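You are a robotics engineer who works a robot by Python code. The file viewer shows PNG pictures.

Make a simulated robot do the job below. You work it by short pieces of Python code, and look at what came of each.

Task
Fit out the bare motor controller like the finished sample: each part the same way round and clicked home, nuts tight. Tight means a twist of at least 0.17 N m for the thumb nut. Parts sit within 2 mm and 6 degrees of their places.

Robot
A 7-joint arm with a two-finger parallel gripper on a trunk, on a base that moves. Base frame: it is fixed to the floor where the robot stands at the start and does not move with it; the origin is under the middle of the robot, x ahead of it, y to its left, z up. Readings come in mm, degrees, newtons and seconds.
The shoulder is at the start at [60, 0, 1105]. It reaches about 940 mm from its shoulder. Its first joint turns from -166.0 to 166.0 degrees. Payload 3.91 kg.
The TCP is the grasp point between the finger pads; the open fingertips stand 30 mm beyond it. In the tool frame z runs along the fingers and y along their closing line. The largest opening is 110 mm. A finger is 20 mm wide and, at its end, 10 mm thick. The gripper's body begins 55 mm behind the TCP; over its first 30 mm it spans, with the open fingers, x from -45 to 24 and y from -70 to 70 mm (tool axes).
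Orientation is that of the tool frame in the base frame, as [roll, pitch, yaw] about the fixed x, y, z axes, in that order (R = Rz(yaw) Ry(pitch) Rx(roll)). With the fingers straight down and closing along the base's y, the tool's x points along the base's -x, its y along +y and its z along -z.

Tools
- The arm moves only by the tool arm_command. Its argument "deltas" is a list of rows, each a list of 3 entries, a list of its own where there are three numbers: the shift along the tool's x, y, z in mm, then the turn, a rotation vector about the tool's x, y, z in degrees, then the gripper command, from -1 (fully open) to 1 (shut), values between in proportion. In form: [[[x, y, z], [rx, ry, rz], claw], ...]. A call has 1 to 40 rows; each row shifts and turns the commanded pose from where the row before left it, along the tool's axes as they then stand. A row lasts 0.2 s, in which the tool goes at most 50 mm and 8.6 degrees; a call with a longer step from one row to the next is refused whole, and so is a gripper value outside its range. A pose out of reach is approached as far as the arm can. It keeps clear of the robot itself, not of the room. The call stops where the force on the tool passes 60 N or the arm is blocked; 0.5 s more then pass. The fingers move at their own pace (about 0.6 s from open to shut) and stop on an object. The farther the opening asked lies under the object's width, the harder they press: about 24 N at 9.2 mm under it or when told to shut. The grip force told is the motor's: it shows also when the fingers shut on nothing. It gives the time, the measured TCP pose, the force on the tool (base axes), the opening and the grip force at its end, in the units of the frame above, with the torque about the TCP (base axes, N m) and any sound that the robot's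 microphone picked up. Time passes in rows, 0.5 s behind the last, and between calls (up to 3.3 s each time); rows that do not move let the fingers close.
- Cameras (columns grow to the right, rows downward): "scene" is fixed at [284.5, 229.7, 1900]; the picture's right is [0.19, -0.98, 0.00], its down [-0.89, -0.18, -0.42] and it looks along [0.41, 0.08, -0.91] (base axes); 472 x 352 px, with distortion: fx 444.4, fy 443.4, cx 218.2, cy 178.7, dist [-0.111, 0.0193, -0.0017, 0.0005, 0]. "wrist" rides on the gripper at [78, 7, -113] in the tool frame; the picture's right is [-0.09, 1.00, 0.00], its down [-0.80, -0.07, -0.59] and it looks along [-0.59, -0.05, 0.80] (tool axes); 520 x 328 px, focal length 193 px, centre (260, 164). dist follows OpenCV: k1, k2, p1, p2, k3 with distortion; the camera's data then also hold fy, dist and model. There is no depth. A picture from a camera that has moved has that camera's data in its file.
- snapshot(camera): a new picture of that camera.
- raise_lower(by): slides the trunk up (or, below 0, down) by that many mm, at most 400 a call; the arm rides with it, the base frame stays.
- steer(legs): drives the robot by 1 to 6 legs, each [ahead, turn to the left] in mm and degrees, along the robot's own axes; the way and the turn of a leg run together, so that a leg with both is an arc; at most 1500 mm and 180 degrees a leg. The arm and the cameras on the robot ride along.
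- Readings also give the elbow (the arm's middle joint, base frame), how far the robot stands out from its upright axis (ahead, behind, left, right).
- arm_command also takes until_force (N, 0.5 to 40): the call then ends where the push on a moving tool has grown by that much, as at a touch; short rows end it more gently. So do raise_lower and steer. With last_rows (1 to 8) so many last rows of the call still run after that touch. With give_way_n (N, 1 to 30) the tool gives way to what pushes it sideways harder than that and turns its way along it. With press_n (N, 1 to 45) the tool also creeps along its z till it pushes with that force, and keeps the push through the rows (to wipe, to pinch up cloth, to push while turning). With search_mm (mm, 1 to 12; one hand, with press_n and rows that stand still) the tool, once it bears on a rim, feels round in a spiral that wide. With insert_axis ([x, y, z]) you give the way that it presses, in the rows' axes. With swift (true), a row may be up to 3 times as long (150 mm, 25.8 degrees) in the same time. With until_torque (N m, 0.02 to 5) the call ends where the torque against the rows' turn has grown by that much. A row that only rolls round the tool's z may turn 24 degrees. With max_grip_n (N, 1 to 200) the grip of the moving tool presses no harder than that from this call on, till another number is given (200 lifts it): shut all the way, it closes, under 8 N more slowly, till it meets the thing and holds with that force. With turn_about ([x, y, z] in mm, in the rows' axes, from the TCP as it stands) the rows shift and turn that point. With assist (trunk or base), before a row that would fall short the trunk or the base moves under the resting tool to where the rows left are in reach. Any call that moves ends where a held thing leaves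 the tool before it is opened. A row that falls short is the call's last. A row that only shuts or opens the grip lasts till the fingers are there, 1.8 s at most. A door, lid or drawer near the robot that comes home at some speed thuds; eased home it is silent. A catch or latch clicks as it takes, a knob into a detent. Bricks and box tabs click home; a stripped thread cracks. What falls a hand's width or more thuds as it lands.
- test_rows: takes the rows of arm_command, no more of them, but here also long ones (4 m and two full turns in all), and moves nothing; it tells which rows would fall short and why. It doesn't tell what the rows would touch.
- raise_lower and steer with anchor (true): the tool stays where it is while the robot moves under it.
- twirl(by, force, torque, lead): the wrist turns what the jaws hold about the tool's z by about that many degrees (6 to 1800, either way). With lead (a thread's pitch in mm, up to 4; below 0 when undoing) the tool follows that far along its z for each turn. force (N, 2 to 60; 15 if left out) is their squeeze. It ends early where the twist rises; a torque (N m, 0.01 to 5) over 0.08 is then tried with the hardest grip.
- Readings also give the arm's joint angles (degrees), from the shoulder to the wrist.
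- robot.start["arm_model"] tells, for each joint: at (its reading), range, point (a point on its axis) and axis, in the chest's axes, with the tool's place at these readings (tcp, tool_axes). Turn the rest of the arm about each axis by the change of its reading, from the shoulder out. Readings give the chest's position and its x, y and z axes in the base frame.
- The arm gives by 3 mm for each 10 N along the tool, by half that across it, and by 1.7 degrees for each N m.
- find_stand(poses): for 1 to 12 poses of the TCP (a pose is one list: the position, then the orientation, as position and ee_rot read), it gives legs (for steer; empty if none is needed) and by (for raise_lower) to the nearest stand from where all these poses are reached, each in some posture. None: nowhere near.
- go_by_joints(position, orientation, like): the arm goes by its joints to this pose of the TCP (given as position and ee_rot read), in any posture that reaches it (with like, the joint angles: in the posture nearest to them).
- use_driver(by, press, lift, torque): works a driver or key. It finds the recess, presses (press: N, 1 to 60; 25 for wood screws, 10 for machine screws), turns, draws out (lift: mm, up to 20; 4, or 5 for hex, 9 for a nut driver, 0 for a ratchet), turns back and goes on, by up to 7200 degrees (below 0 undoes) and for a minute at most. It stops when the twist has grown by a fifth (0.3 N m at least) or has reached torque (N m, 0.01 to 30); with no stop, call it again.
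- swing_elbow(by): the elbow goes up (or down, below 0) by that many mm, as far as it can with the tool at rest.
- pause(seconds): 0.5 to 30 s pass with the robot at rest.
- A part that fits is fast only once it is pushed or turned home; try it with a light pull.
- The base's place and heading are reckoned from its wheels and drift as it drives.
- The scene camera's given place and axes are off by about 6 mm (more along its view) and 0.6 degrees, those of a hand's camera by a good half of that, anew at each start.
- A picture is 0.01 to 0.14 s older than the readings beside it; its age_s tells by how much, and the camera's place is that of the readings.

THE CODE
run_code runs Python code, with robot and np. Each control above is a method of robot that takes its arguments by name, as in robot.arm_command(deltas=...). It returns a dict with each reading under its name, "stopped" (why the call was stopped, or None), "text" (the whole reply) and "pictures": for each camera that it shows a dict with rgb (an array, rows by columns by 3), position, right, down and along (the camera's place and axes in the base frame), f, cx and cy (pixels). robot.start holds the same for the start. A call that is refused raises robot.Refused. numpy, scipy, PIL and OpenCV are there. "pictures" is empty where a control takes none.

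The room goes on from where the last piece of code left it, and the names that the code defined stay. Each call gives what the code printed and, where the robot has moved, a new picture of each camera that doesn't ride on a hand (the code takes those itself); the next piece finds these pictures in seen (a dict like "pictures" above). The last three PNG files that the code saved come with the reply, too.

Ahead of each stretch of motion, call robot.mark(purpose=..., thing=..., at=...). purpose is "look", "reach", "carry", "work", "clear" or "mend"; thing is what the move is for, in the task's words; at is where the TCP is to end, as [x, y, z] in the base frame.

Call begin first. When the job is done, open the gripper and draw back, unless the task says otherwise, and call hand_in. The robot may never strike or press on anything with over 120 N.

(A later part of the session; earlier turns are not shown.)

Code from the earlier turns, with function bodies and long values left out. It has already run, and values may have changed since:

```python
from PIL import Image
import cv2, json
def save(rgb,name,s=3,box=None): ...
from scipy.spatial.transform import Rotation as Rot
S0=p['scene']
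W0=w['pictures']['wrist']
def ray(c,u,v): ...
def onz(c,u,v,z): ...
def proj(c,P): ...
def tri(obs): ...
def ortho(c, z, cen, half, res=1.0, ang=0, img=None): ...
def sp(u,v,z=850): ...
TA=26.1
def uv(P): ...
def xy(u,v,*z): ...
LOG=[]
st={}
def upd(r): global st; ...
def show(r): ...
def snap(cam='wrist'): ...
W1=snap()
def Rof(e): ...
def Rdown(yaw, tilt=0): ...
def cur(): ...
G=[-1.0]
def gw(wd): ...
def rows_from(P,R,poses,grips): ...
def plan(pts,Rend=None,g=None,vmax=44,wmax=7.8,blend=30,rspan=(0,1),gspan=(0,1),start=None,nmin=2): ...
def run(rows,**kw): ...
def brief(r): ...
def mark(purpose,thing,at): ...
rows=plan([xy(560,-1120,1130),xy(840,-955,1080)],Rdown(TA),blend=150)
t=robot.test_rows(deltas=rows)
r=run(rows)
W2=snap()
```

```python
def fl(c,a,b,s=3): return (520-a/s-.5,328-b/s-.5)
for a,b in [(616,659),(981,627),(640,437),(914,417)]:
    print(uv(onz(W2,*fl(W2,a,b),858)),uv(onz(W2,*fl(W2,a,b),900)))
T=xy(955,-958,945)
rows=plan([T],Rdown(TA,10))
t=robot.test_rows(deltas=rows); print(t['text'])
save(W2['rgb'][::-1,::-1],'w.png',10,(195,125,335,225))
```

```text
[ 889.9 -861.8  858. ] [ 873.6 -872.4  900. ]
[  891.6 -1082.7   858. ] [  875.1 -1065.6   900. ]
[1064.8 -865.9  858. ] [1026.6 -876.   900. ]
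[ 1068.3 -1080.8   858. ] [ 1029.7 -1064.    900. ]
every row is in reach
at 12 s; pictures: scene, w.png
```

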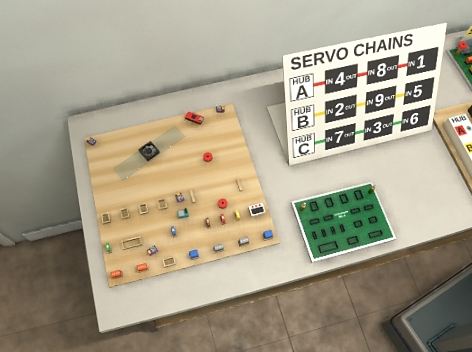

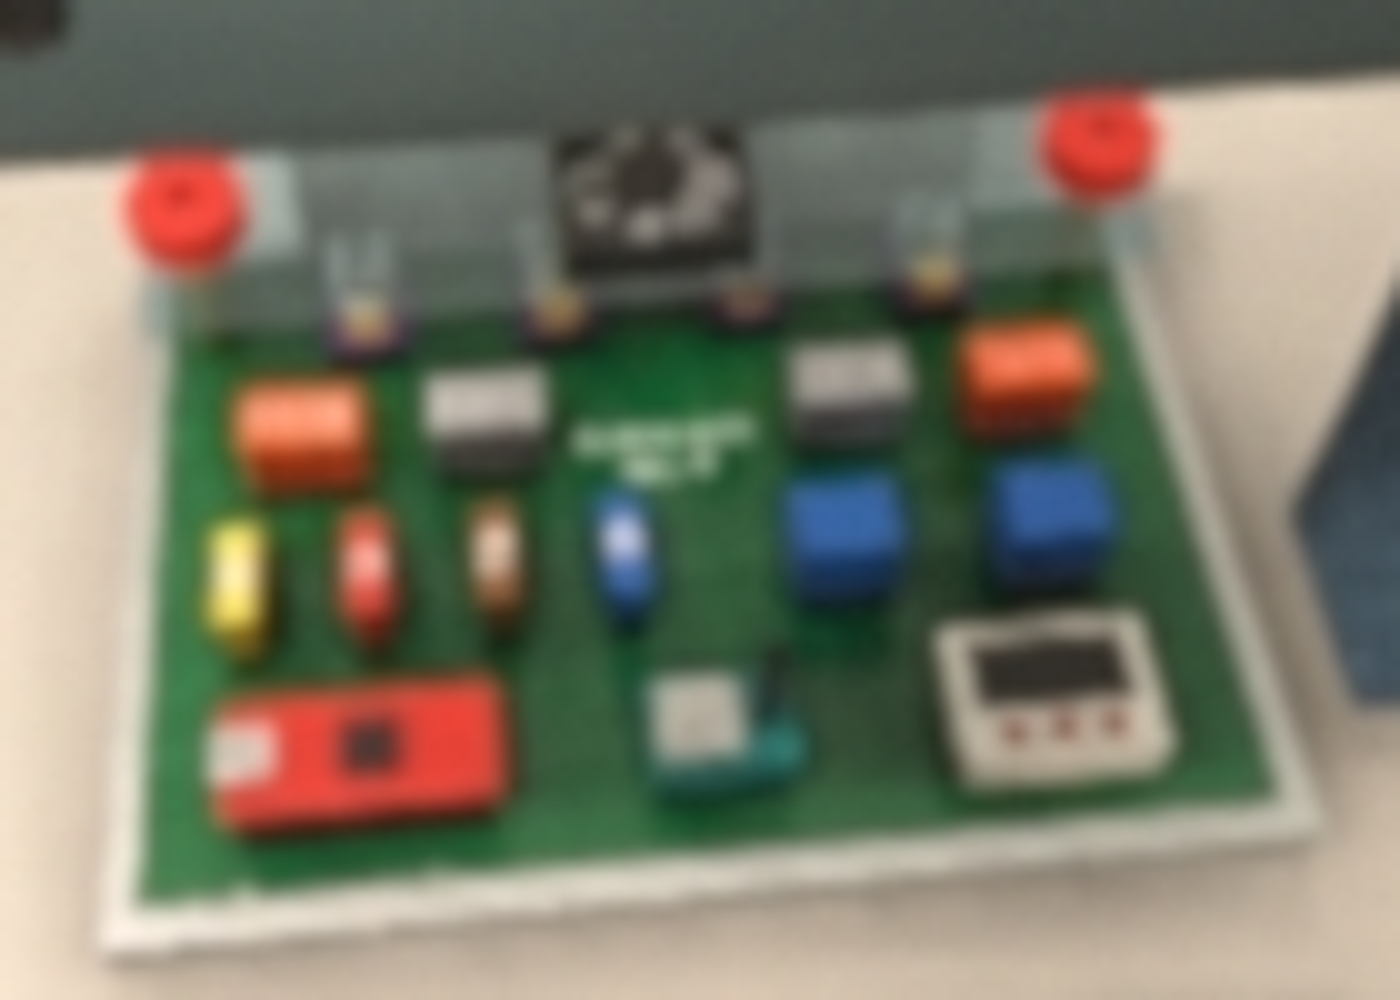

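```python
T=xy(974,-968,942)
rows=plan([T],Rdown(TA,14))
t=robot.test_rows(deltas=rows); print(t['text'])
assert 'every row is in reach' in t['text']
mark('look','finished sample',T)
r=run(rows); brief(r)
def snapn(n=6,cam='wrist'):
    cs=[snap(cam) for i in range(n)]
    c=dict(cs[-1]); c['rgb']=np.mean([np.asarray(x['rgb'],float) for x in cs],0); 
    c['tcp']=np.array(st['position'],float); c['rot']=np.array(st['ee_rot'],float); c['w']=st['gripper_width']
    return c
W3=snapn(8); save(W3['rgb'][::-1,::-1],'w.png',3)
save(W3['rgb'][::-1,::-1],'a.png',5,(100,125,420,328))
```

```text
every row is in reach
t 13.6 p [1302.2, -441.0, 942.9] rot [180.0, 13.9, -154.1] F [-0.1, -0.6, 0.3] M [0.01, -0.02, -0.01] w 109.7 gf 0.1 | stop: None | snd: None
at 14 s; pictures: scene, w.png, a.png
```

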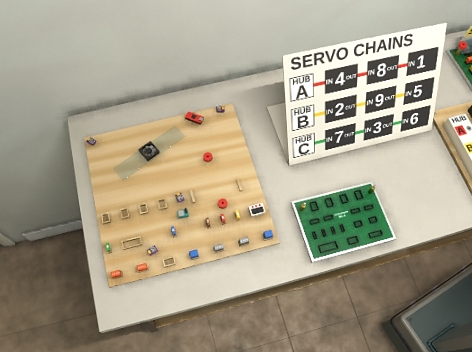

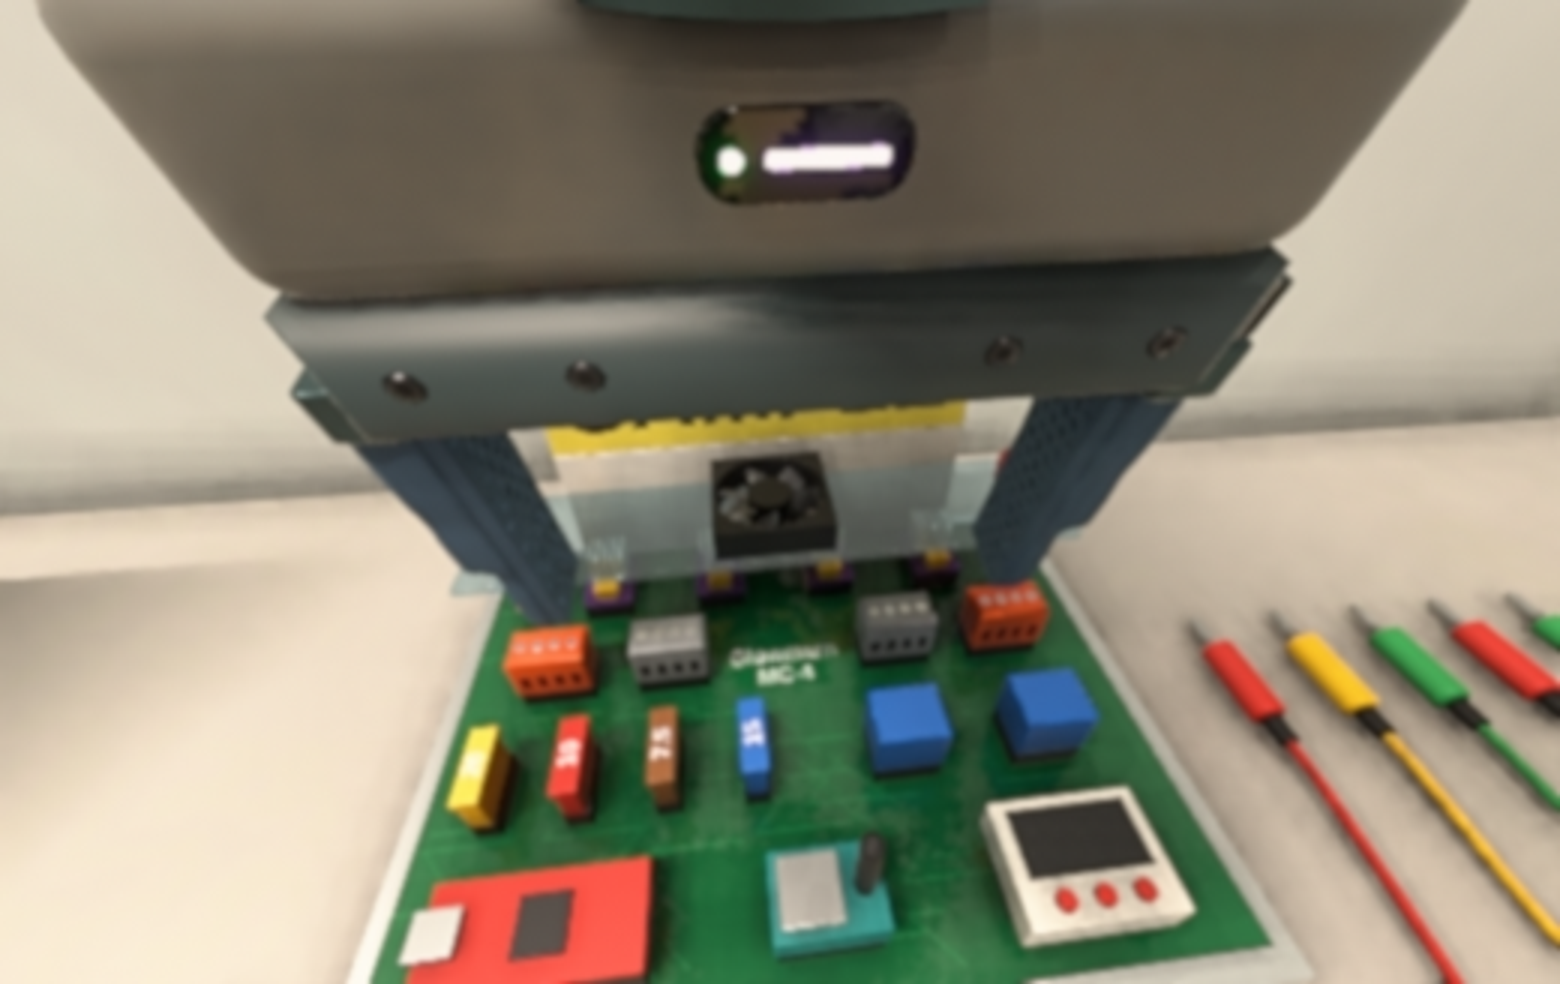

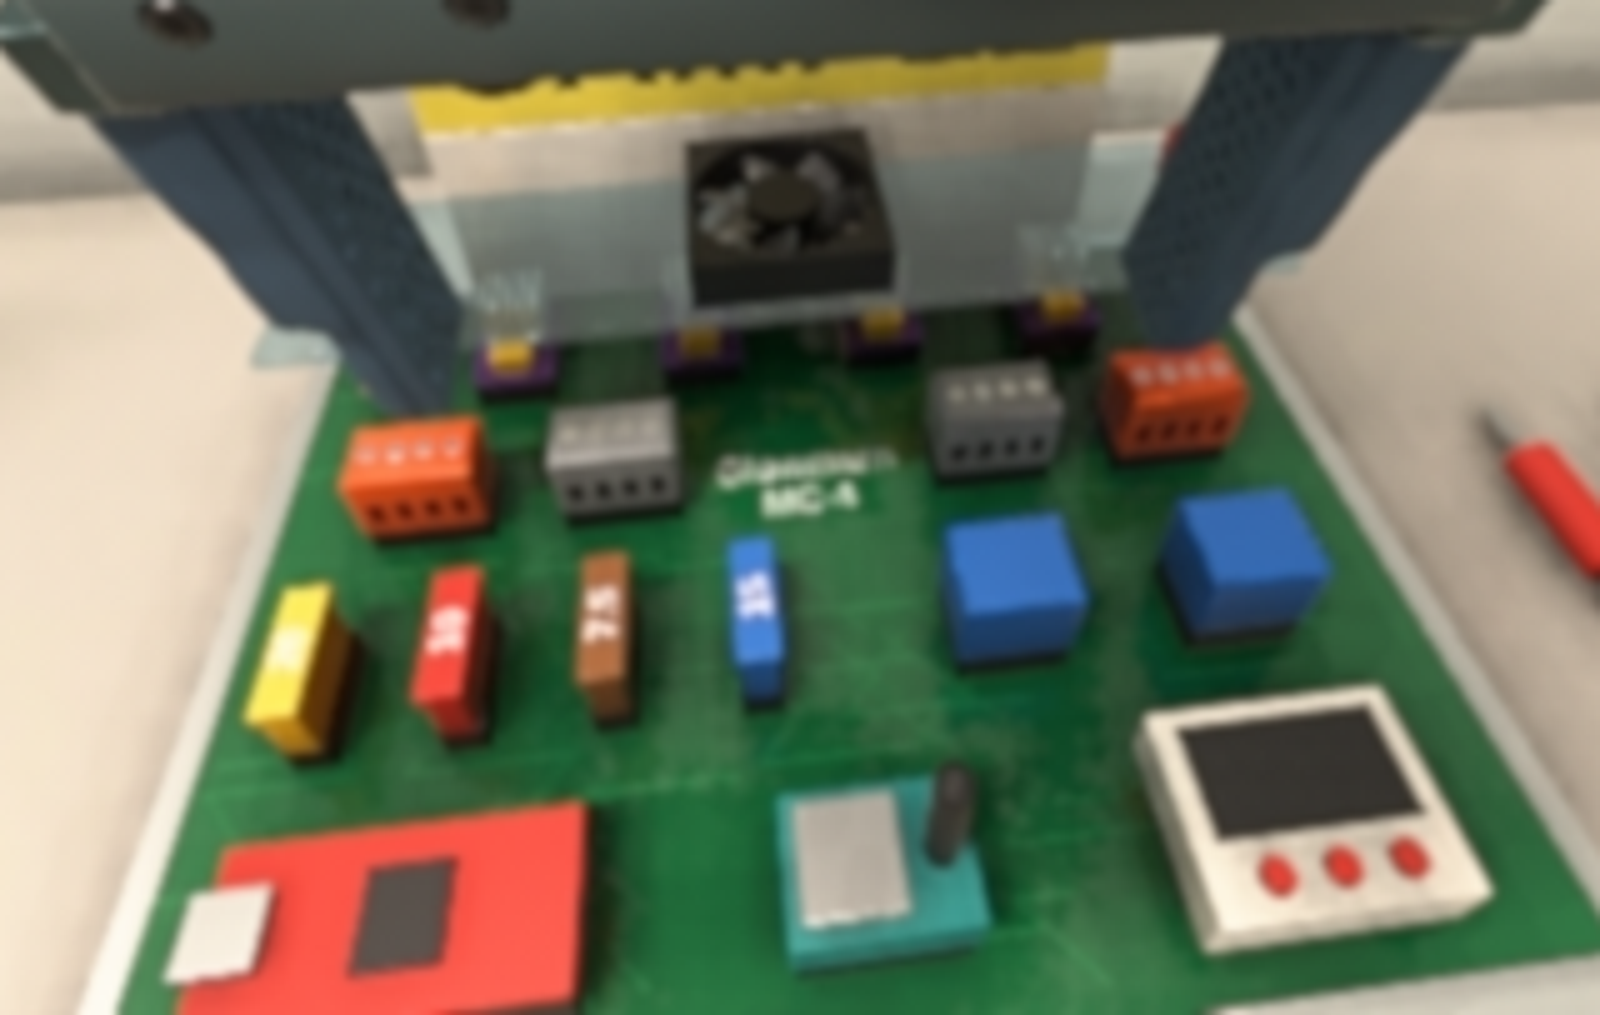

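```python
from scipy import ndimage as ndi
def sharp(rgb,sig=0.9,it=15):
    im=np.asarray(rgb,float)+5; est=im.copy()
    g=lambda x: ndi.gaussian_filter(x,(sig,sig,0))
    for i in range(it): est=est*g(im/np.maximum(g(est),1e-3))
    return np.clip(est-5,0,255)
def crop(rgb,name,box,s,grid=10,flip=False):
    # box in raw pixel coords; grid labels give raw pixel coords (pixel centres)
    x0,y0,x1,y1=box
    im=cv2.resize(np.asarray(rgb,np.float32)[y0:y1,x0:x1],None,fx=s,fy=s,interpolation=cv2.INTER_CUBIC)
    im=np.clip(im,0,255).astype(np.uint8)
    if flip: im=im[::-1,::-1].copy()
    Image.fromarray(im).save(name); return im
W3s=sharp(W3['rgb']); W2s=sharp(W2['rgb'],it=8)
save(W3s[::-1,::-1],'a.png',10,(140,170,280,290))
save(W3s[::-1,::-1],'b.png',10,(265,160,410,320))
save(W3s[::-1,::-1],'c.png',10,(125,270,310,328))
import pickle
pickle.dump(dict(W0=W0,W1=W1,W2=W2,W3=W3,S0=S0),open('pics0.pkl','wb'))
```

```text
at 14 s; pictures: a.png, b.png, c.png
```

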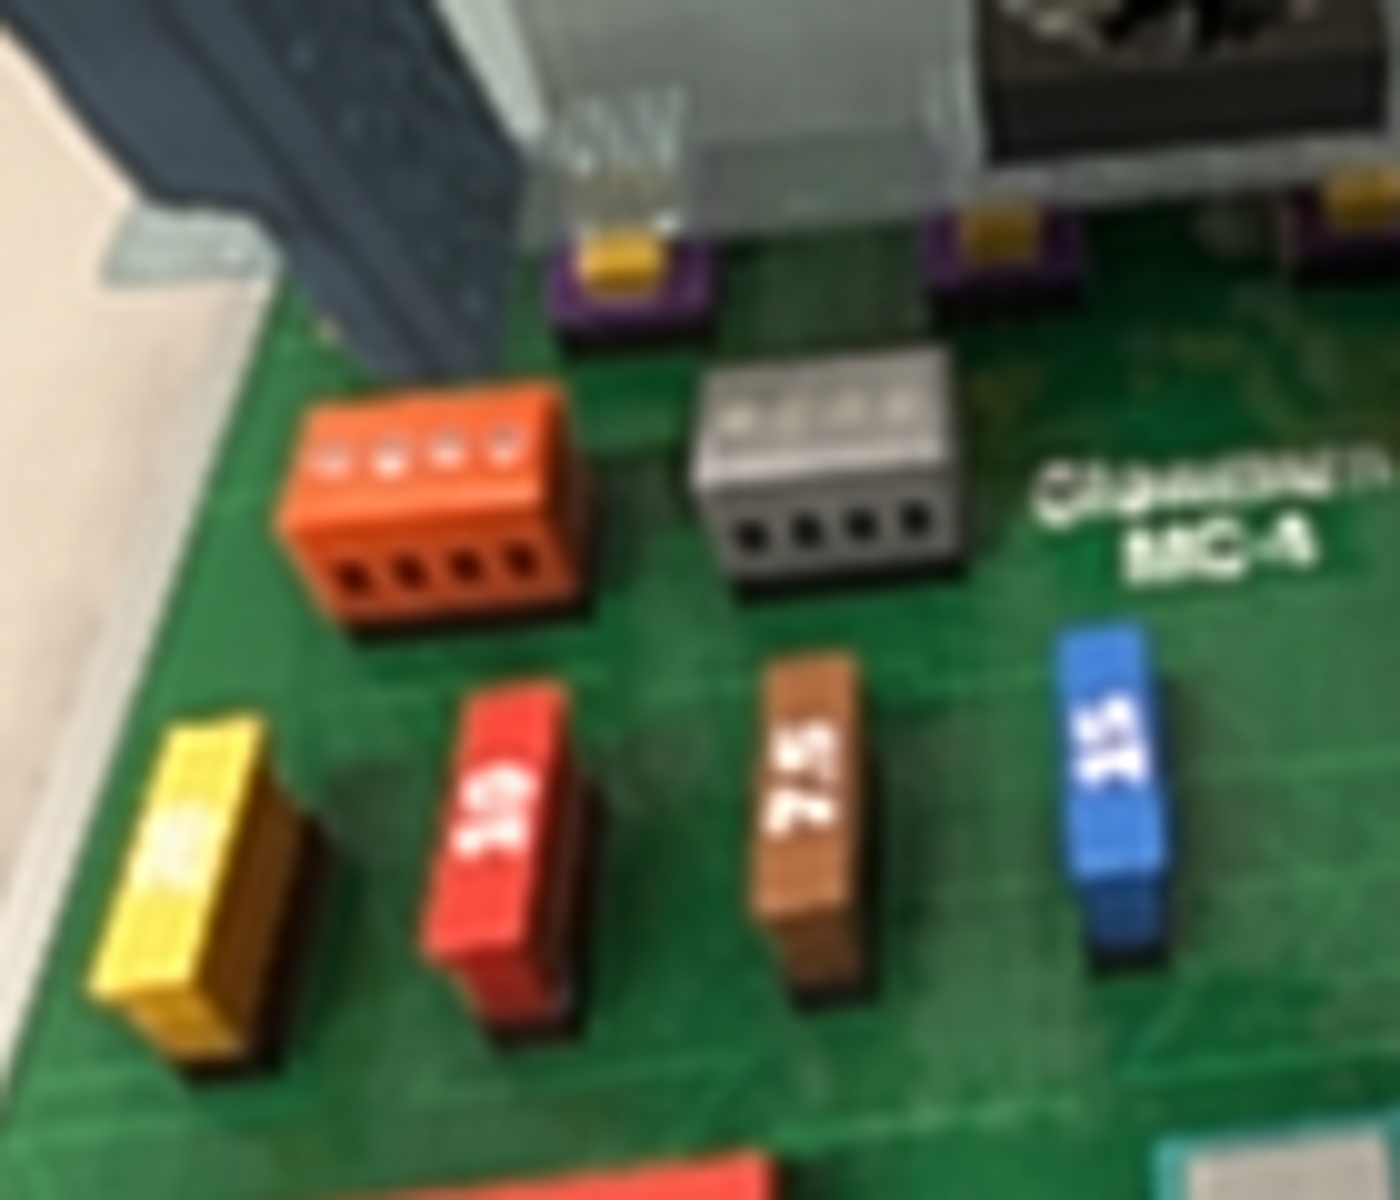

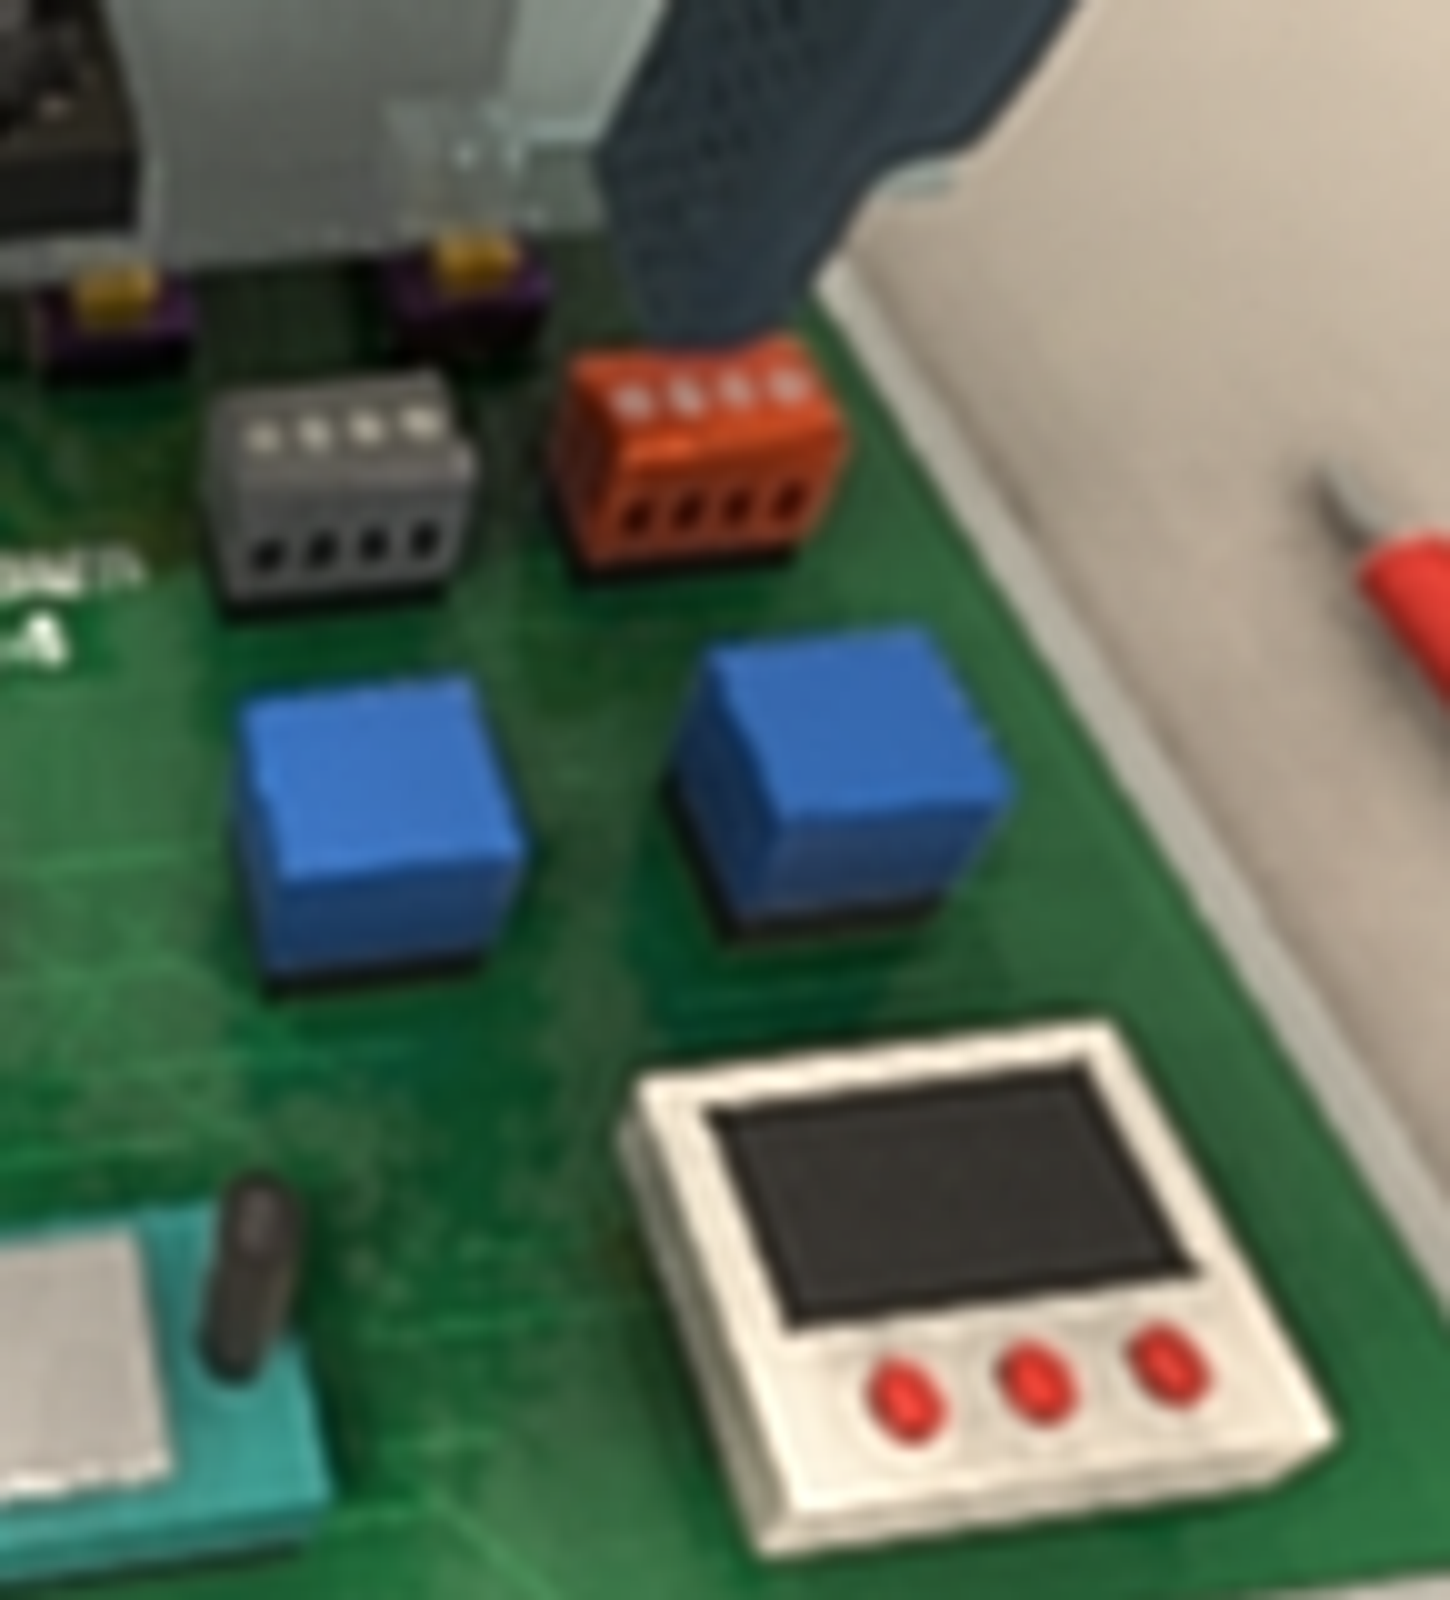

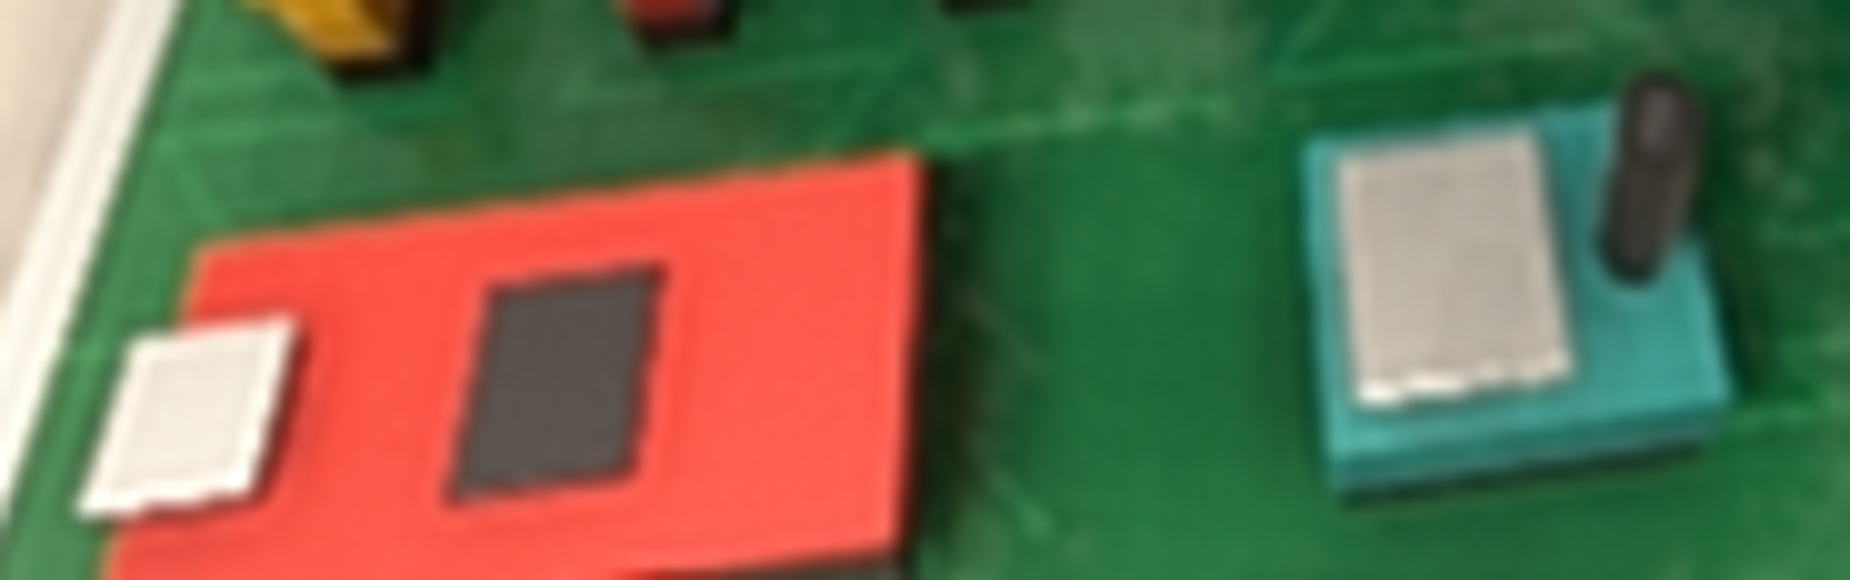

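```python
src=r'''
import numpy as np, cv2
from scipy import ndimage as ndi
from scipy.optimize import least_squares
from scipy.spatial.transform import Rotation as Rot
from PIL import Image
def rect(cx,cy,lx,ly): return np.array([[cx-lx/2,cy-ly/2],[cx+lx/2,cy-ly/2],[cx+lx/2,cy+ly/2],[cx-lx/2,cy+ly/2]],float)
def prism(poly,z0,z1,name,sides=True,onecol=False):
    n=len(poly); F=[(name+'t',np.c_[poly,np.full(n,z1)])]
    if sides and z1>z0:
        for i in range(n):
            a,b=poly[i],poly[(i+1)%n]
            F.append((name+('s' if onecol else 's%d'%(i*4//n if n>4 else i)),np.array([[*a,z0],[*b,z0],[*b,z1],[*a,z1]])))
    return F
def box(cx,cy,lx,ly,z0,z1,name,**k): return prism(rect(cx,cy,lx,ly),z0,z1,name,**k)
def cyl(cx,cy,d,z0,z1,name,n=16,**k):
    a=np.arange(n)*2*np.pi/n; r=d/2*1.013
    return prism(np.c_[cx+r*np.cos(a),cy+r*np.sin(a)],z0,z1,name,**k)
def place(solids,R,t): return [[(n,P@R.T+t) for n,P in F] for F in solids]
def Rz(a): return Rot.from_euler('z',a,degrees=True).as_matrix()
def cover(q,X,Y,h):
    n=len(q); A=0.5*np.sum(q[:,0]*np.roll(q[:,1],-1)-q[:,1]*np.roll(q[:,0],-1))
    if abs(A)<1e-3: return None
    x0=max(0,int((q[:,0].min()-X[0])/h)-2);x1=min(len(X),int((q[:,0].max()-X[0])/h)+3)
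    y0=max(0,int((q[:,1].min()-Y[0])/h)-2);y1=min(len(Y),int((q[:,1].max()-Y[0])/h)+3)
    if x1<=x0 or y1<=y0: return None
    xx=X[None,x0:x1];yy=Y[y0:y1,None];s=np.sign(A);c=1.;ds=[]
    for i in range(n):
        a,b=q[i],q[(i+1)%n];e=b-a;L=np.hypot(*e)+1e-9
        ds.append(np.clip(s*(e[0]*(yy-a[1])-e[1]*(xx-a[0]))/L/h+.5,0,1))
    if n==4: c=np.clip(ds[0]+ds[2]-1,0,1)*np.clip(ds[1]+ds[3]-1,0,1)
    else: c=np.min(ds,0)
    return (slice(y0,y1),slice(x0,x1)),c.astype(np.float32)
def render(c,solids,roi,proj,sig,ss=2,names=None):
    x0,y0,x1,y1=roi;h=1./ss
    X=x0-.5+h/2+np.arange((x1-x0)*ss)*h;Y=y0-.5+h/2+np.arange((y1-y0)*ss)*h
    o=np.array(c['position'],float);M={};free=np.ones((len(Y),len(X)),np.float32)
    for F in solids[::-1]:   # last solid is in front
        tot=np.zeros_like(free)
        for n,P in F:
            if np.dot(np.cross(P[1]-P[0],P[2]-P[1]),o-P[0])<=0: continue
            r=cover(proj(c,P),X,Y,h)
            if r is None: continue
            if n not in M: M[n]=np.zeros_like(free)
            M[n][r[0]]+=r[1]*free[r[0]];tot[r[0]]+=r[1]
        free=free*(1-np.clip(tot,0,1))
    M['bg']=free
    out={}
    for n,m in M.items():
        m=cv2.resize(m,(x1-x0,y1-y0),interpolation=cv2.INTER_AREA) if ss>1 else m
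        out[n]=cv2.GaussianBlur(m,(0,0),sig,borderType=cv2.BORDER_REPLICATE)
    return out
def solvecol(M,img,wt,grad=('bg',)):
    H,W=wt.shape;yy,xx=np.mgrid[0:H,0:W];xx=xx/W-.5;yy=yy/H-.5
    cols=[];reg=[]
    for n,m in M.items():
        if n.startswith('ign'): continue
        cols.append(m);reg.append(.02)
        if n in grad: cols+= [m*xx,m*yy];reg+=[.05,.05]
    A=np.stack([x.ravel() for x in cols],1);w=wt.ravel()[:,None];mu=img.reshape(-1,3).mean(0)
    b=img.reshape(-1,3)-mu
    Aw=A*w;C=np.linalg.solve(Aw.T@Aw+np.diag(reg),Aw.T@(b*w))
    pred=(A@C+mu).reshape(H,W,3)
    return pred
class View:
    def __init__(s,c,solids,proj,margin=4,sig=1.0,mask=None,focus=None,grad=('bg',)):
        s.c=c;s.proj=proj;s.sig=sig;s.grad=grad
        fs=focus or solids
        q=np.concatenate([proj(c,P) for F in fs for n,P in F]);H,W=c['rgb'].shape[:2]
        s.roi=(max(0,int(q[:,0].min())-margin-2),max(0,int(q[:,1].min())-margin-2),min(W,int(q[:,0].max())+margin+4),min(H,int(q[:,1].max())+margin+4))
        x0,y0,x1,y1=s.roi;s.ok=x1-x0>3 and y1-y0>3
        if not s.ok: return
        s.img=np.asarray(c['rgb'],float)[y0:y1,x0:x1]
        M=render(c,fs,s.roi,proj,.3)
        s.wt=(ndi.distance_transform_edt(M['bg']>.7)<=margin).astype(float)
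        if mask is not None: s.wt*=mask[y0:y1,x0:x1]
        s.w0=s.wt.copy(); s.ok=s.wt.sum()>20
    def res(s,solids,c=None):
        M=render(c or s.c,solids,s.roi,s.proj,s.sig)
        s.pred=solvecol(M,s.img,s.wt,s.grad)
        return ((s.img-s.pred)*s.wt[...,None])[s.w0>0].ravel()
    def reweight(s,k=18):
        e=np.linalg.norm(s.img-s.pred,axis=2);s.wt=s.w0/np.sqrt(1+(e/k)**2)
    def pic(s,solids,sc=8,c=None,flip=True):
        x0,y0,x1,y1=s.roi;c=c or s.c
        f=lambda a: np.clip(cv2.resize(a.astype(np.float32),None,fx=sc,fy=sc,interpolation=cv2.INTER_CUBIC),0,255).astype(np.uint8)
        a=f(s.img);b=f(s.pred*(.4+.6*s.w0[...,None]));a2=a.copy();o=np.array(c['position'],float)
        for F in solids:
            for n,P in F:
                if np.dot(np.cross(P[1]-P[0],P[2]-P[1]),o-P[0])<=0: continue
                q=(s.proj(c,P)-[x0,y0]+.5)*sc-.5
                cv2.polylines(a2,[np.round(q*16).astype(np.int32)],True,(255,0,255),1,cv2.LINE_AA,4)
        L=[a2,b]
        if flip: L=[x[::-1,::-1] for x in L]
        return np.concatenate(L,1)
def gn(fun,x0,step=.1,iters=12,prior=None,hook=None,tol=.01):
    x=np.array(x0,float);x00=x.copy();n=len(x);step=np.broadcast_to(step,n)
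    Pw=np.zeros(n) if prior is None else 30./np.array(prior,float)
    lam=1e-3
    for it in range(iters):
        r=fun(x)
        if hook and it>=1: hook(); r=fun(x)
        J=np.stack([(fun(x+np.eye(n)[i]*step[i])-r)/step[i] for i in range(n)],1)
        H=J.T@J+np.diag(Pw**2);g=J.T@r+Pw**2*(x-x00);c0=r@r+np.sum((Pw*(x-x00))**2);ok=False
        for k in range(6):
            d=-np.linalg.solve(H+lam*np.diag(np.diag(H))+1e-9*np.eye(n),g);r2=fun(x+d);c1=r2@r2+np.sum((Pw*(x+d-x00))**2)
            if c1<c0:
                r3=fun(x+1.8*d);c2=r3@r3+np.sum((Pw*(x+1.8*d-x00))**2)
                if c2<c1: d=1.8*d
                x=x+d;lam/=3;ok=True;break
            lam*=6
        if not ok or (np.abs(d/step).max()<tol*10 and it>=2): break
    r=fun(x);sd=np.sqrt(np.diag(np.linalg.pinv(H))*(r@r/len(r))*12)
    return x,sd,np.sqrt(r@r/len(r))
def sheet(ims,name,W=1600):
    rows=[];row=[];w=0
    for im in ims:
        if im.shape[1]>W: im=cv2.resize(im,None,fx=W/im.shape[1]*.999,fy=W/im.shape[1]*.999,interpolation=cv2.INTER_AREA)
        if w+im.shape[1]>W: rows.append(row);row=[];w=0
        row.append(im);w+=im.shape[1]+4
    rows.append(row);Ht=sum(max(i.shape[0] for i in r)+4 for r in rows);S=np.zeros((Ht,W,3),np.uint8);y=0;mw=0
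    for r in rows:
        x=0
        for im in r: S[y:y+im.shape[0],x:x+im.shape[1]]=im;x+=im.shape[1]+4
        mw=max(mw,x);y+=max(i.shape[0] for i in r)+4
    Image.fromarray(S[:,:mw]).save(name)
'''
open('fitlib.py','w').write(src); exec(src)
# rough corner triangulation on the sample
def f3(a,b,x0,y0,s=10): return (W3,519-(x0+a/s-.5),327-(y0+b/s-.5))
def f2(a,b): return (W2,519-(195+a/10-.5),327-(125+b/10-.5))
for n,o in dict(dispFR=[f3(1110,1018,265,160),f2(1140,610)],dispNR=[f3(1340,1435,265,160),f2(1180,745)],mcuFR=[f3(920,150,125,270),f2(500,678)],chip=[f3(555,380,125,270),f2(372,743)],
   can=[f3(1450,255,125,270),f2(698,714)],rel1=[f3(385,775,265,160),f2(847,515)],rel2=[f3(855,720,265,160),f2(1053,497)],fuseb=[f3(1110,745,140,170),f2(623,542)],fusey=[f3(180,850,140,170),f2(235,578)],
   term=[f3(418,452,140,170),f2(302,415)],pot=[f3(622,245,140,170),f2(365,315)],fan=[f3(782,198,100,125,5),f2(650,178)],txt=[f3(1220,548,140,170),f2(670,463)]).items():
    P,e=tri(o); print(n,uv(P),e)
```

```text
dispFR [  929.7 -1053.4   879.7] [array([-0.1,  0.5]), array([ 0.1, -0.2])]
dispNR [  903.2 -1054.7   877.9] [array([-0.2,  0.4]), array([ 0.1, -0.1])]
mcuFR [ 922.8 -934.7  886. ] [array([-0.4, -0.4]), array([0.2, 0.1])]
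chip [ 912.4 -912.1  884.9] [array([-0.1, -0.1]), array([0.1, 0.1])]
can [ 914.7 -969.7  881.7] [array([0.1, 0. ]), array([-0.,  0.])]
rel1 [  948.2 -1000.5   891. ] [array([ 0. , -0.1]), array([-0.,  0.])]
rel2 [  949.9 -1039.7   889.6] [array([ 0., -0.]), array([0., 0.])]
fuseb [ 951.9 -959.1  881.1] [array([-0.1, -0. ]), array([0., 0.])]
fusey [ 948.7 -886.8  884.1] [array([-0.1, -0.6]), array([0.1, 0.2])]
term [ 980.8 -899.3  889.2] [array([ 0. , -0.2]), array([-0. ,  0.1])]
pot [1014.3 -910.1  877.3] [array([ 0.1, -0.3]), array([-0.1,  0.2])]
fan [1013.9 -969.3  914. ] [array([-0.1,  0. ]), array([ 0., -0.])]
txt [ 973.5 -970.1  874.4] [array([0., 0.]), array([-0., -0.])]
at 14 s; pictures: none, as the robot has not moved
```

```python
print('edge by wrist',[uv(onz(W1,a/3,b/3,850)) for a,b in [(1072,402),(1272,5)]])
T=xy(600,-960,1120)
rows=plan([xy(900,-965,1060),T],Rdown(TA),blend=80)
t=robot.test_rows(deltas=rows); print(t['text'])
assert 'every row is in reach' in t['text']
mark('clear','finished sample',T)
r=run(rows); show(r)
W4=snapn(3); save(W4['rgb'][::-1,::-1],'w.png',2)
```

```text
edge by wrist [array([  511.1, -1410.1,   850. ]), array([  512.4, -1177.5,   850. ])]
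every row is in reach
clock: 16.5
position: [960.2, -598.8, 1119.1]
ee_rot: [-179.8, 0.4, -154.0]
force: [0.1, -0.6, 0.5]
moment: [0.01, 0.0, 0.02]
gripper_width: 109.7
finger_force: 0.1
joint angles: [-32.5, 0.9, 45.5, 122.9, -1.0, 56.2, 2.1]
elbow: [685.3, -747.5, 1488.4]
joints allow a turn about the tool's z of: [170.0, -170.0]
trunk travel left (down, up): [-550.0, 60.0]
robot x, y, heading: [603.3, -711.8, -50.4]
stands out: [250.0, 251.0, 397.0, 258.0]
chest position: [605.2, -714.1, 1105.3]
chest axes: [[0.6371, -0.7708, 0.0], [0.7708, 0.6371, -0.0001], [0.0, 0.0001, 1.0]]
at 16 s; pictures: scene, w.png
```

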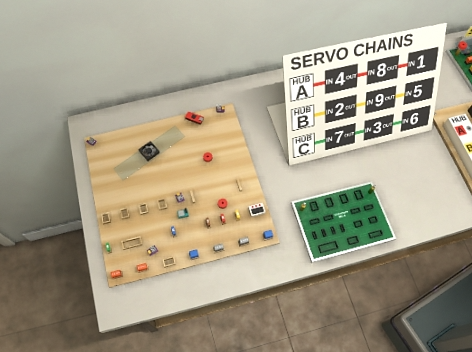

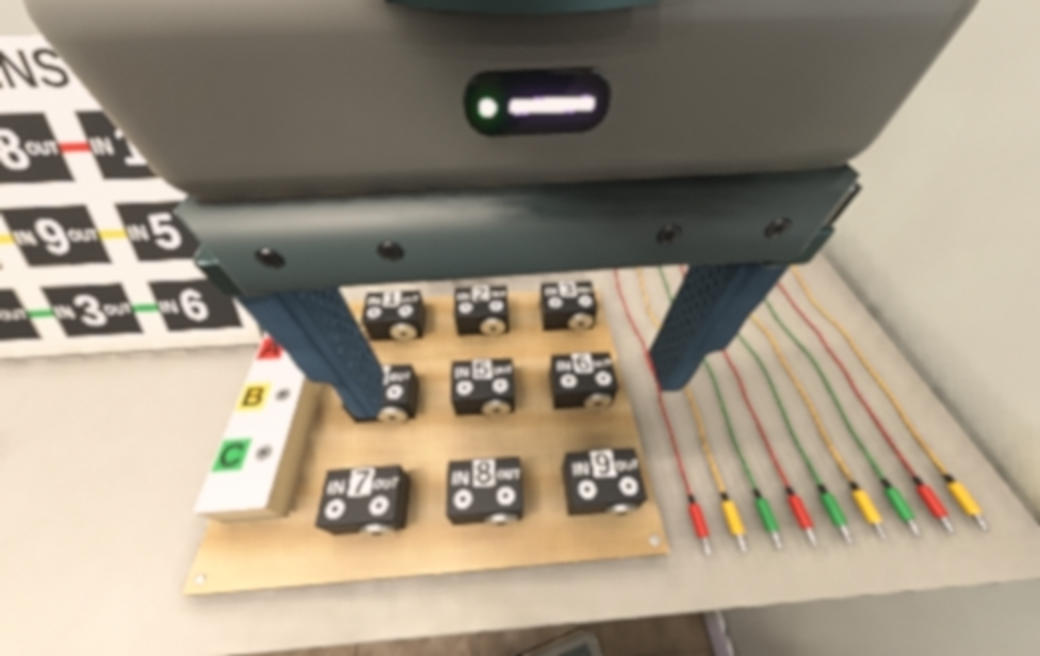

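```python
mark('reach','parts for the motor controller',xy(567,90,1120))
r=upd(robot.steer(legs=[[-300,-13.5],[-665,0]])); show(r)
print(uv(r['robot x, y, heading'][:2]),uv(r['position']))
W5=snapn(3); save(W5['rgb'][::-1,::-1],'w.png',3)
print('edge',)
```

```text
clock: 21.7
position: [520.5, 162.3, 1118.6]
ee_rot: [-179.7, 0.1, -168.2]
force: [-0.1, -0.1, -0.2]
moment: [-0.01, 0.01, -0.02]
gripper_width: 109.7
finger_force: 0.1
joint angles: [-32.6, 1.1, 45.6, 122.8, -1.2, 56.3, 2.3]
elbow: [215.1, 90.6, 1484.9]
trunk travel left (down, up): [-551.0, 59.0]
robot x, y, heading: [147.4, 139.5, -64.9]
stands out: [258.0, 257.0, 398.0, 258.0]
chest position: [146.1, 138.4, 1106.4]
chest axes: [[0.4264, -0.9045, -0.0001], [0.9045, 0.4264, -0.0002], [0.0002, 0.0, 1.0]]
[193.7  60.4] [ 538.8  -83.2 1118.6]
edge
at 22 s; pictures: scene, w.png
```

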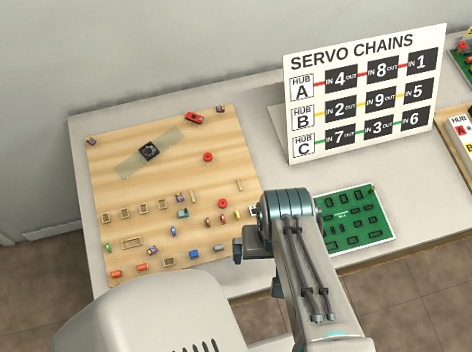

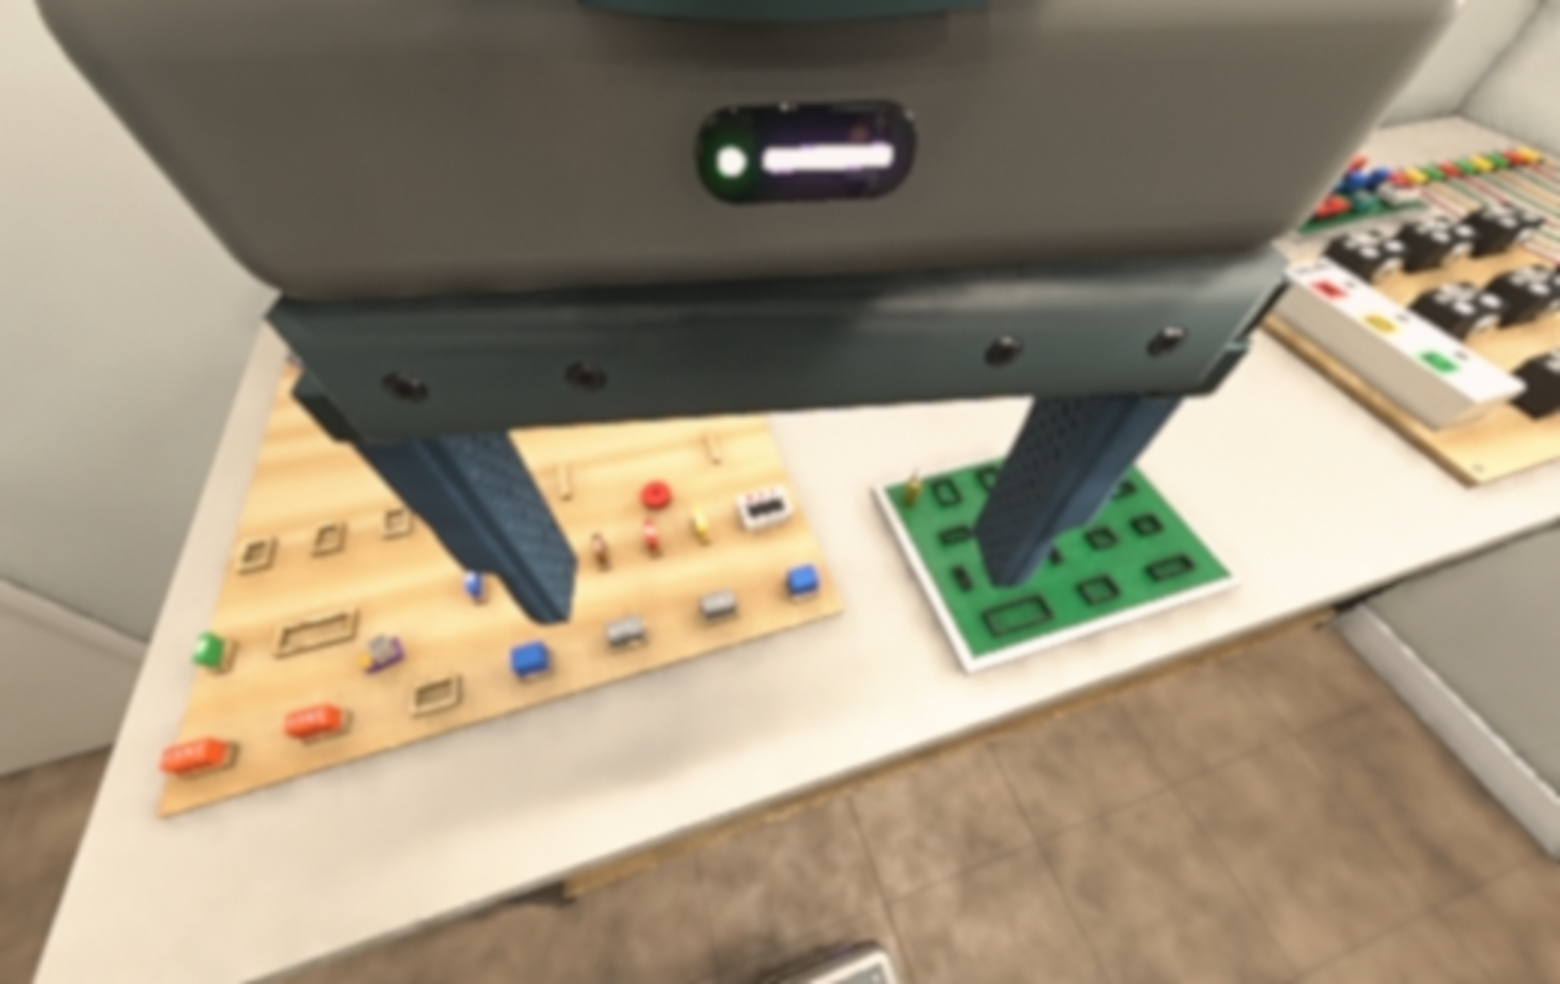

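```python
for n,(a,b),s_ in [('matNL',(160,816),(328,861)),('matNR',(841,611),(838,729)),('brdNL',(971,671),(937,785)),('brdNR',(1241,582),(1187,714))]:
    z=853 if n[0]=='m' else 858
    print(n,uv(onz(W5,*fl(W5,a,b),z)),uv(sp(*s_,z)))
print('base corner',[uv(onz(W5,*fl(W5,878,943),z))-uv([147.4,139.5,0]) for z in (150,250,350)])
poses=[list(sp(a,b,868)[:2])+[z,180,0,180+TA] for a,b in [(273,422),(661,325),(584,352)] for z in (885,960)]+[list(xy(630,v))+[z,180,0,180+TA] for v in (60,) for z in (885,960)]
print(robot.find_stand(poses=[[float(x) for x in q] for q in poses])['text'])
```

```text
matNL [627.3 260.3 853. ] [614.6 279.5 853. ]
matNR [ 615.5 -157.8  853. ] [ 615.1 -141.2  853. ]
brdNL [ 546.4 -220.1  858. ] [ 548.6 -202.5  858. ]
brdNR [ 539.  -438.3  858. ] [ 548.5 -423.8  858. ]
base corner [array([ 197.7, -250.8,  150. ]), array([ 204.4, -238.4,  250. ]), array([ 211.1, -226. ,  350. ])]
legs: [[0.0, -52.1], [-855.1, 0.0], [0.0, 52.1]]
by: 0.0
at 22 s; pictures: scene
```

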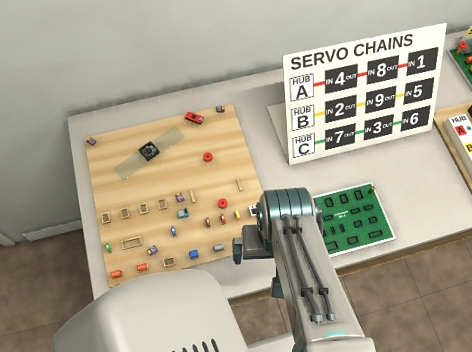

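```python
TA0=TA
T=xy(770,60,1060)
rows=plan([T],Rdown(24.4))
t=robot.test_rows(deltas=rows); print(t['text'])
assert 'every row is in reach' in t['text']
mark('reach','driver module on the mat',T)
r=run(rows); brief(r)
W6=snapn(3)
r=upd(robot.steer(legs=[[0,89.3],[82,0]],anchor=True)); show(r)
print(uv(r['robot x, y, heading'][:2]),uv(r['position']))
W7=snapn(4); save(W7['rgb'][::-1,::-1],'w.png',3)
```

```text
every row is in reach
t 24.7 p [665.1, 394.2, 1060.0] rot [-179.9, -0.2, -155.7] F [-0.1, 0.1, 0.1] M [0.02, -0.06, -0.01] w 109.7 gf 0.0 | stop: None | snd: None
clock: 39.4
position: [658.8, 406.3, 1060.6]
ee_rot: [180.0, -0.1, -154.4]
force: [-0.8, 0.0, -0.1]
moment: [0.0, -0.01, 0.01]
gripper_width: 109.7
finger_force: 0.1
joint angles: [11.6, 16.9, 17.2, 113.6, -6.3, 50.5, 8.8]
elbow: [414.3, 245.8, 1457.9]
trunk travel left (down, up): [-551.0, 59.0]
robot x, y, heading: [219.7, 173.1, 25.2]
stands out: [545.0, 250.0, 258.0, 258.0]
chest position: [221.6, 174.0, 1106.6]
chest axes: [[0.9036, 0.4283, 0.0003], [-0.4283, 0.9036, -0.0001], [-0.0003, 0.0, 1.0]]
[273.5  58.8] [ 770.4   75.  1060.6]
at 39 s; pictures: scene, w.png
```

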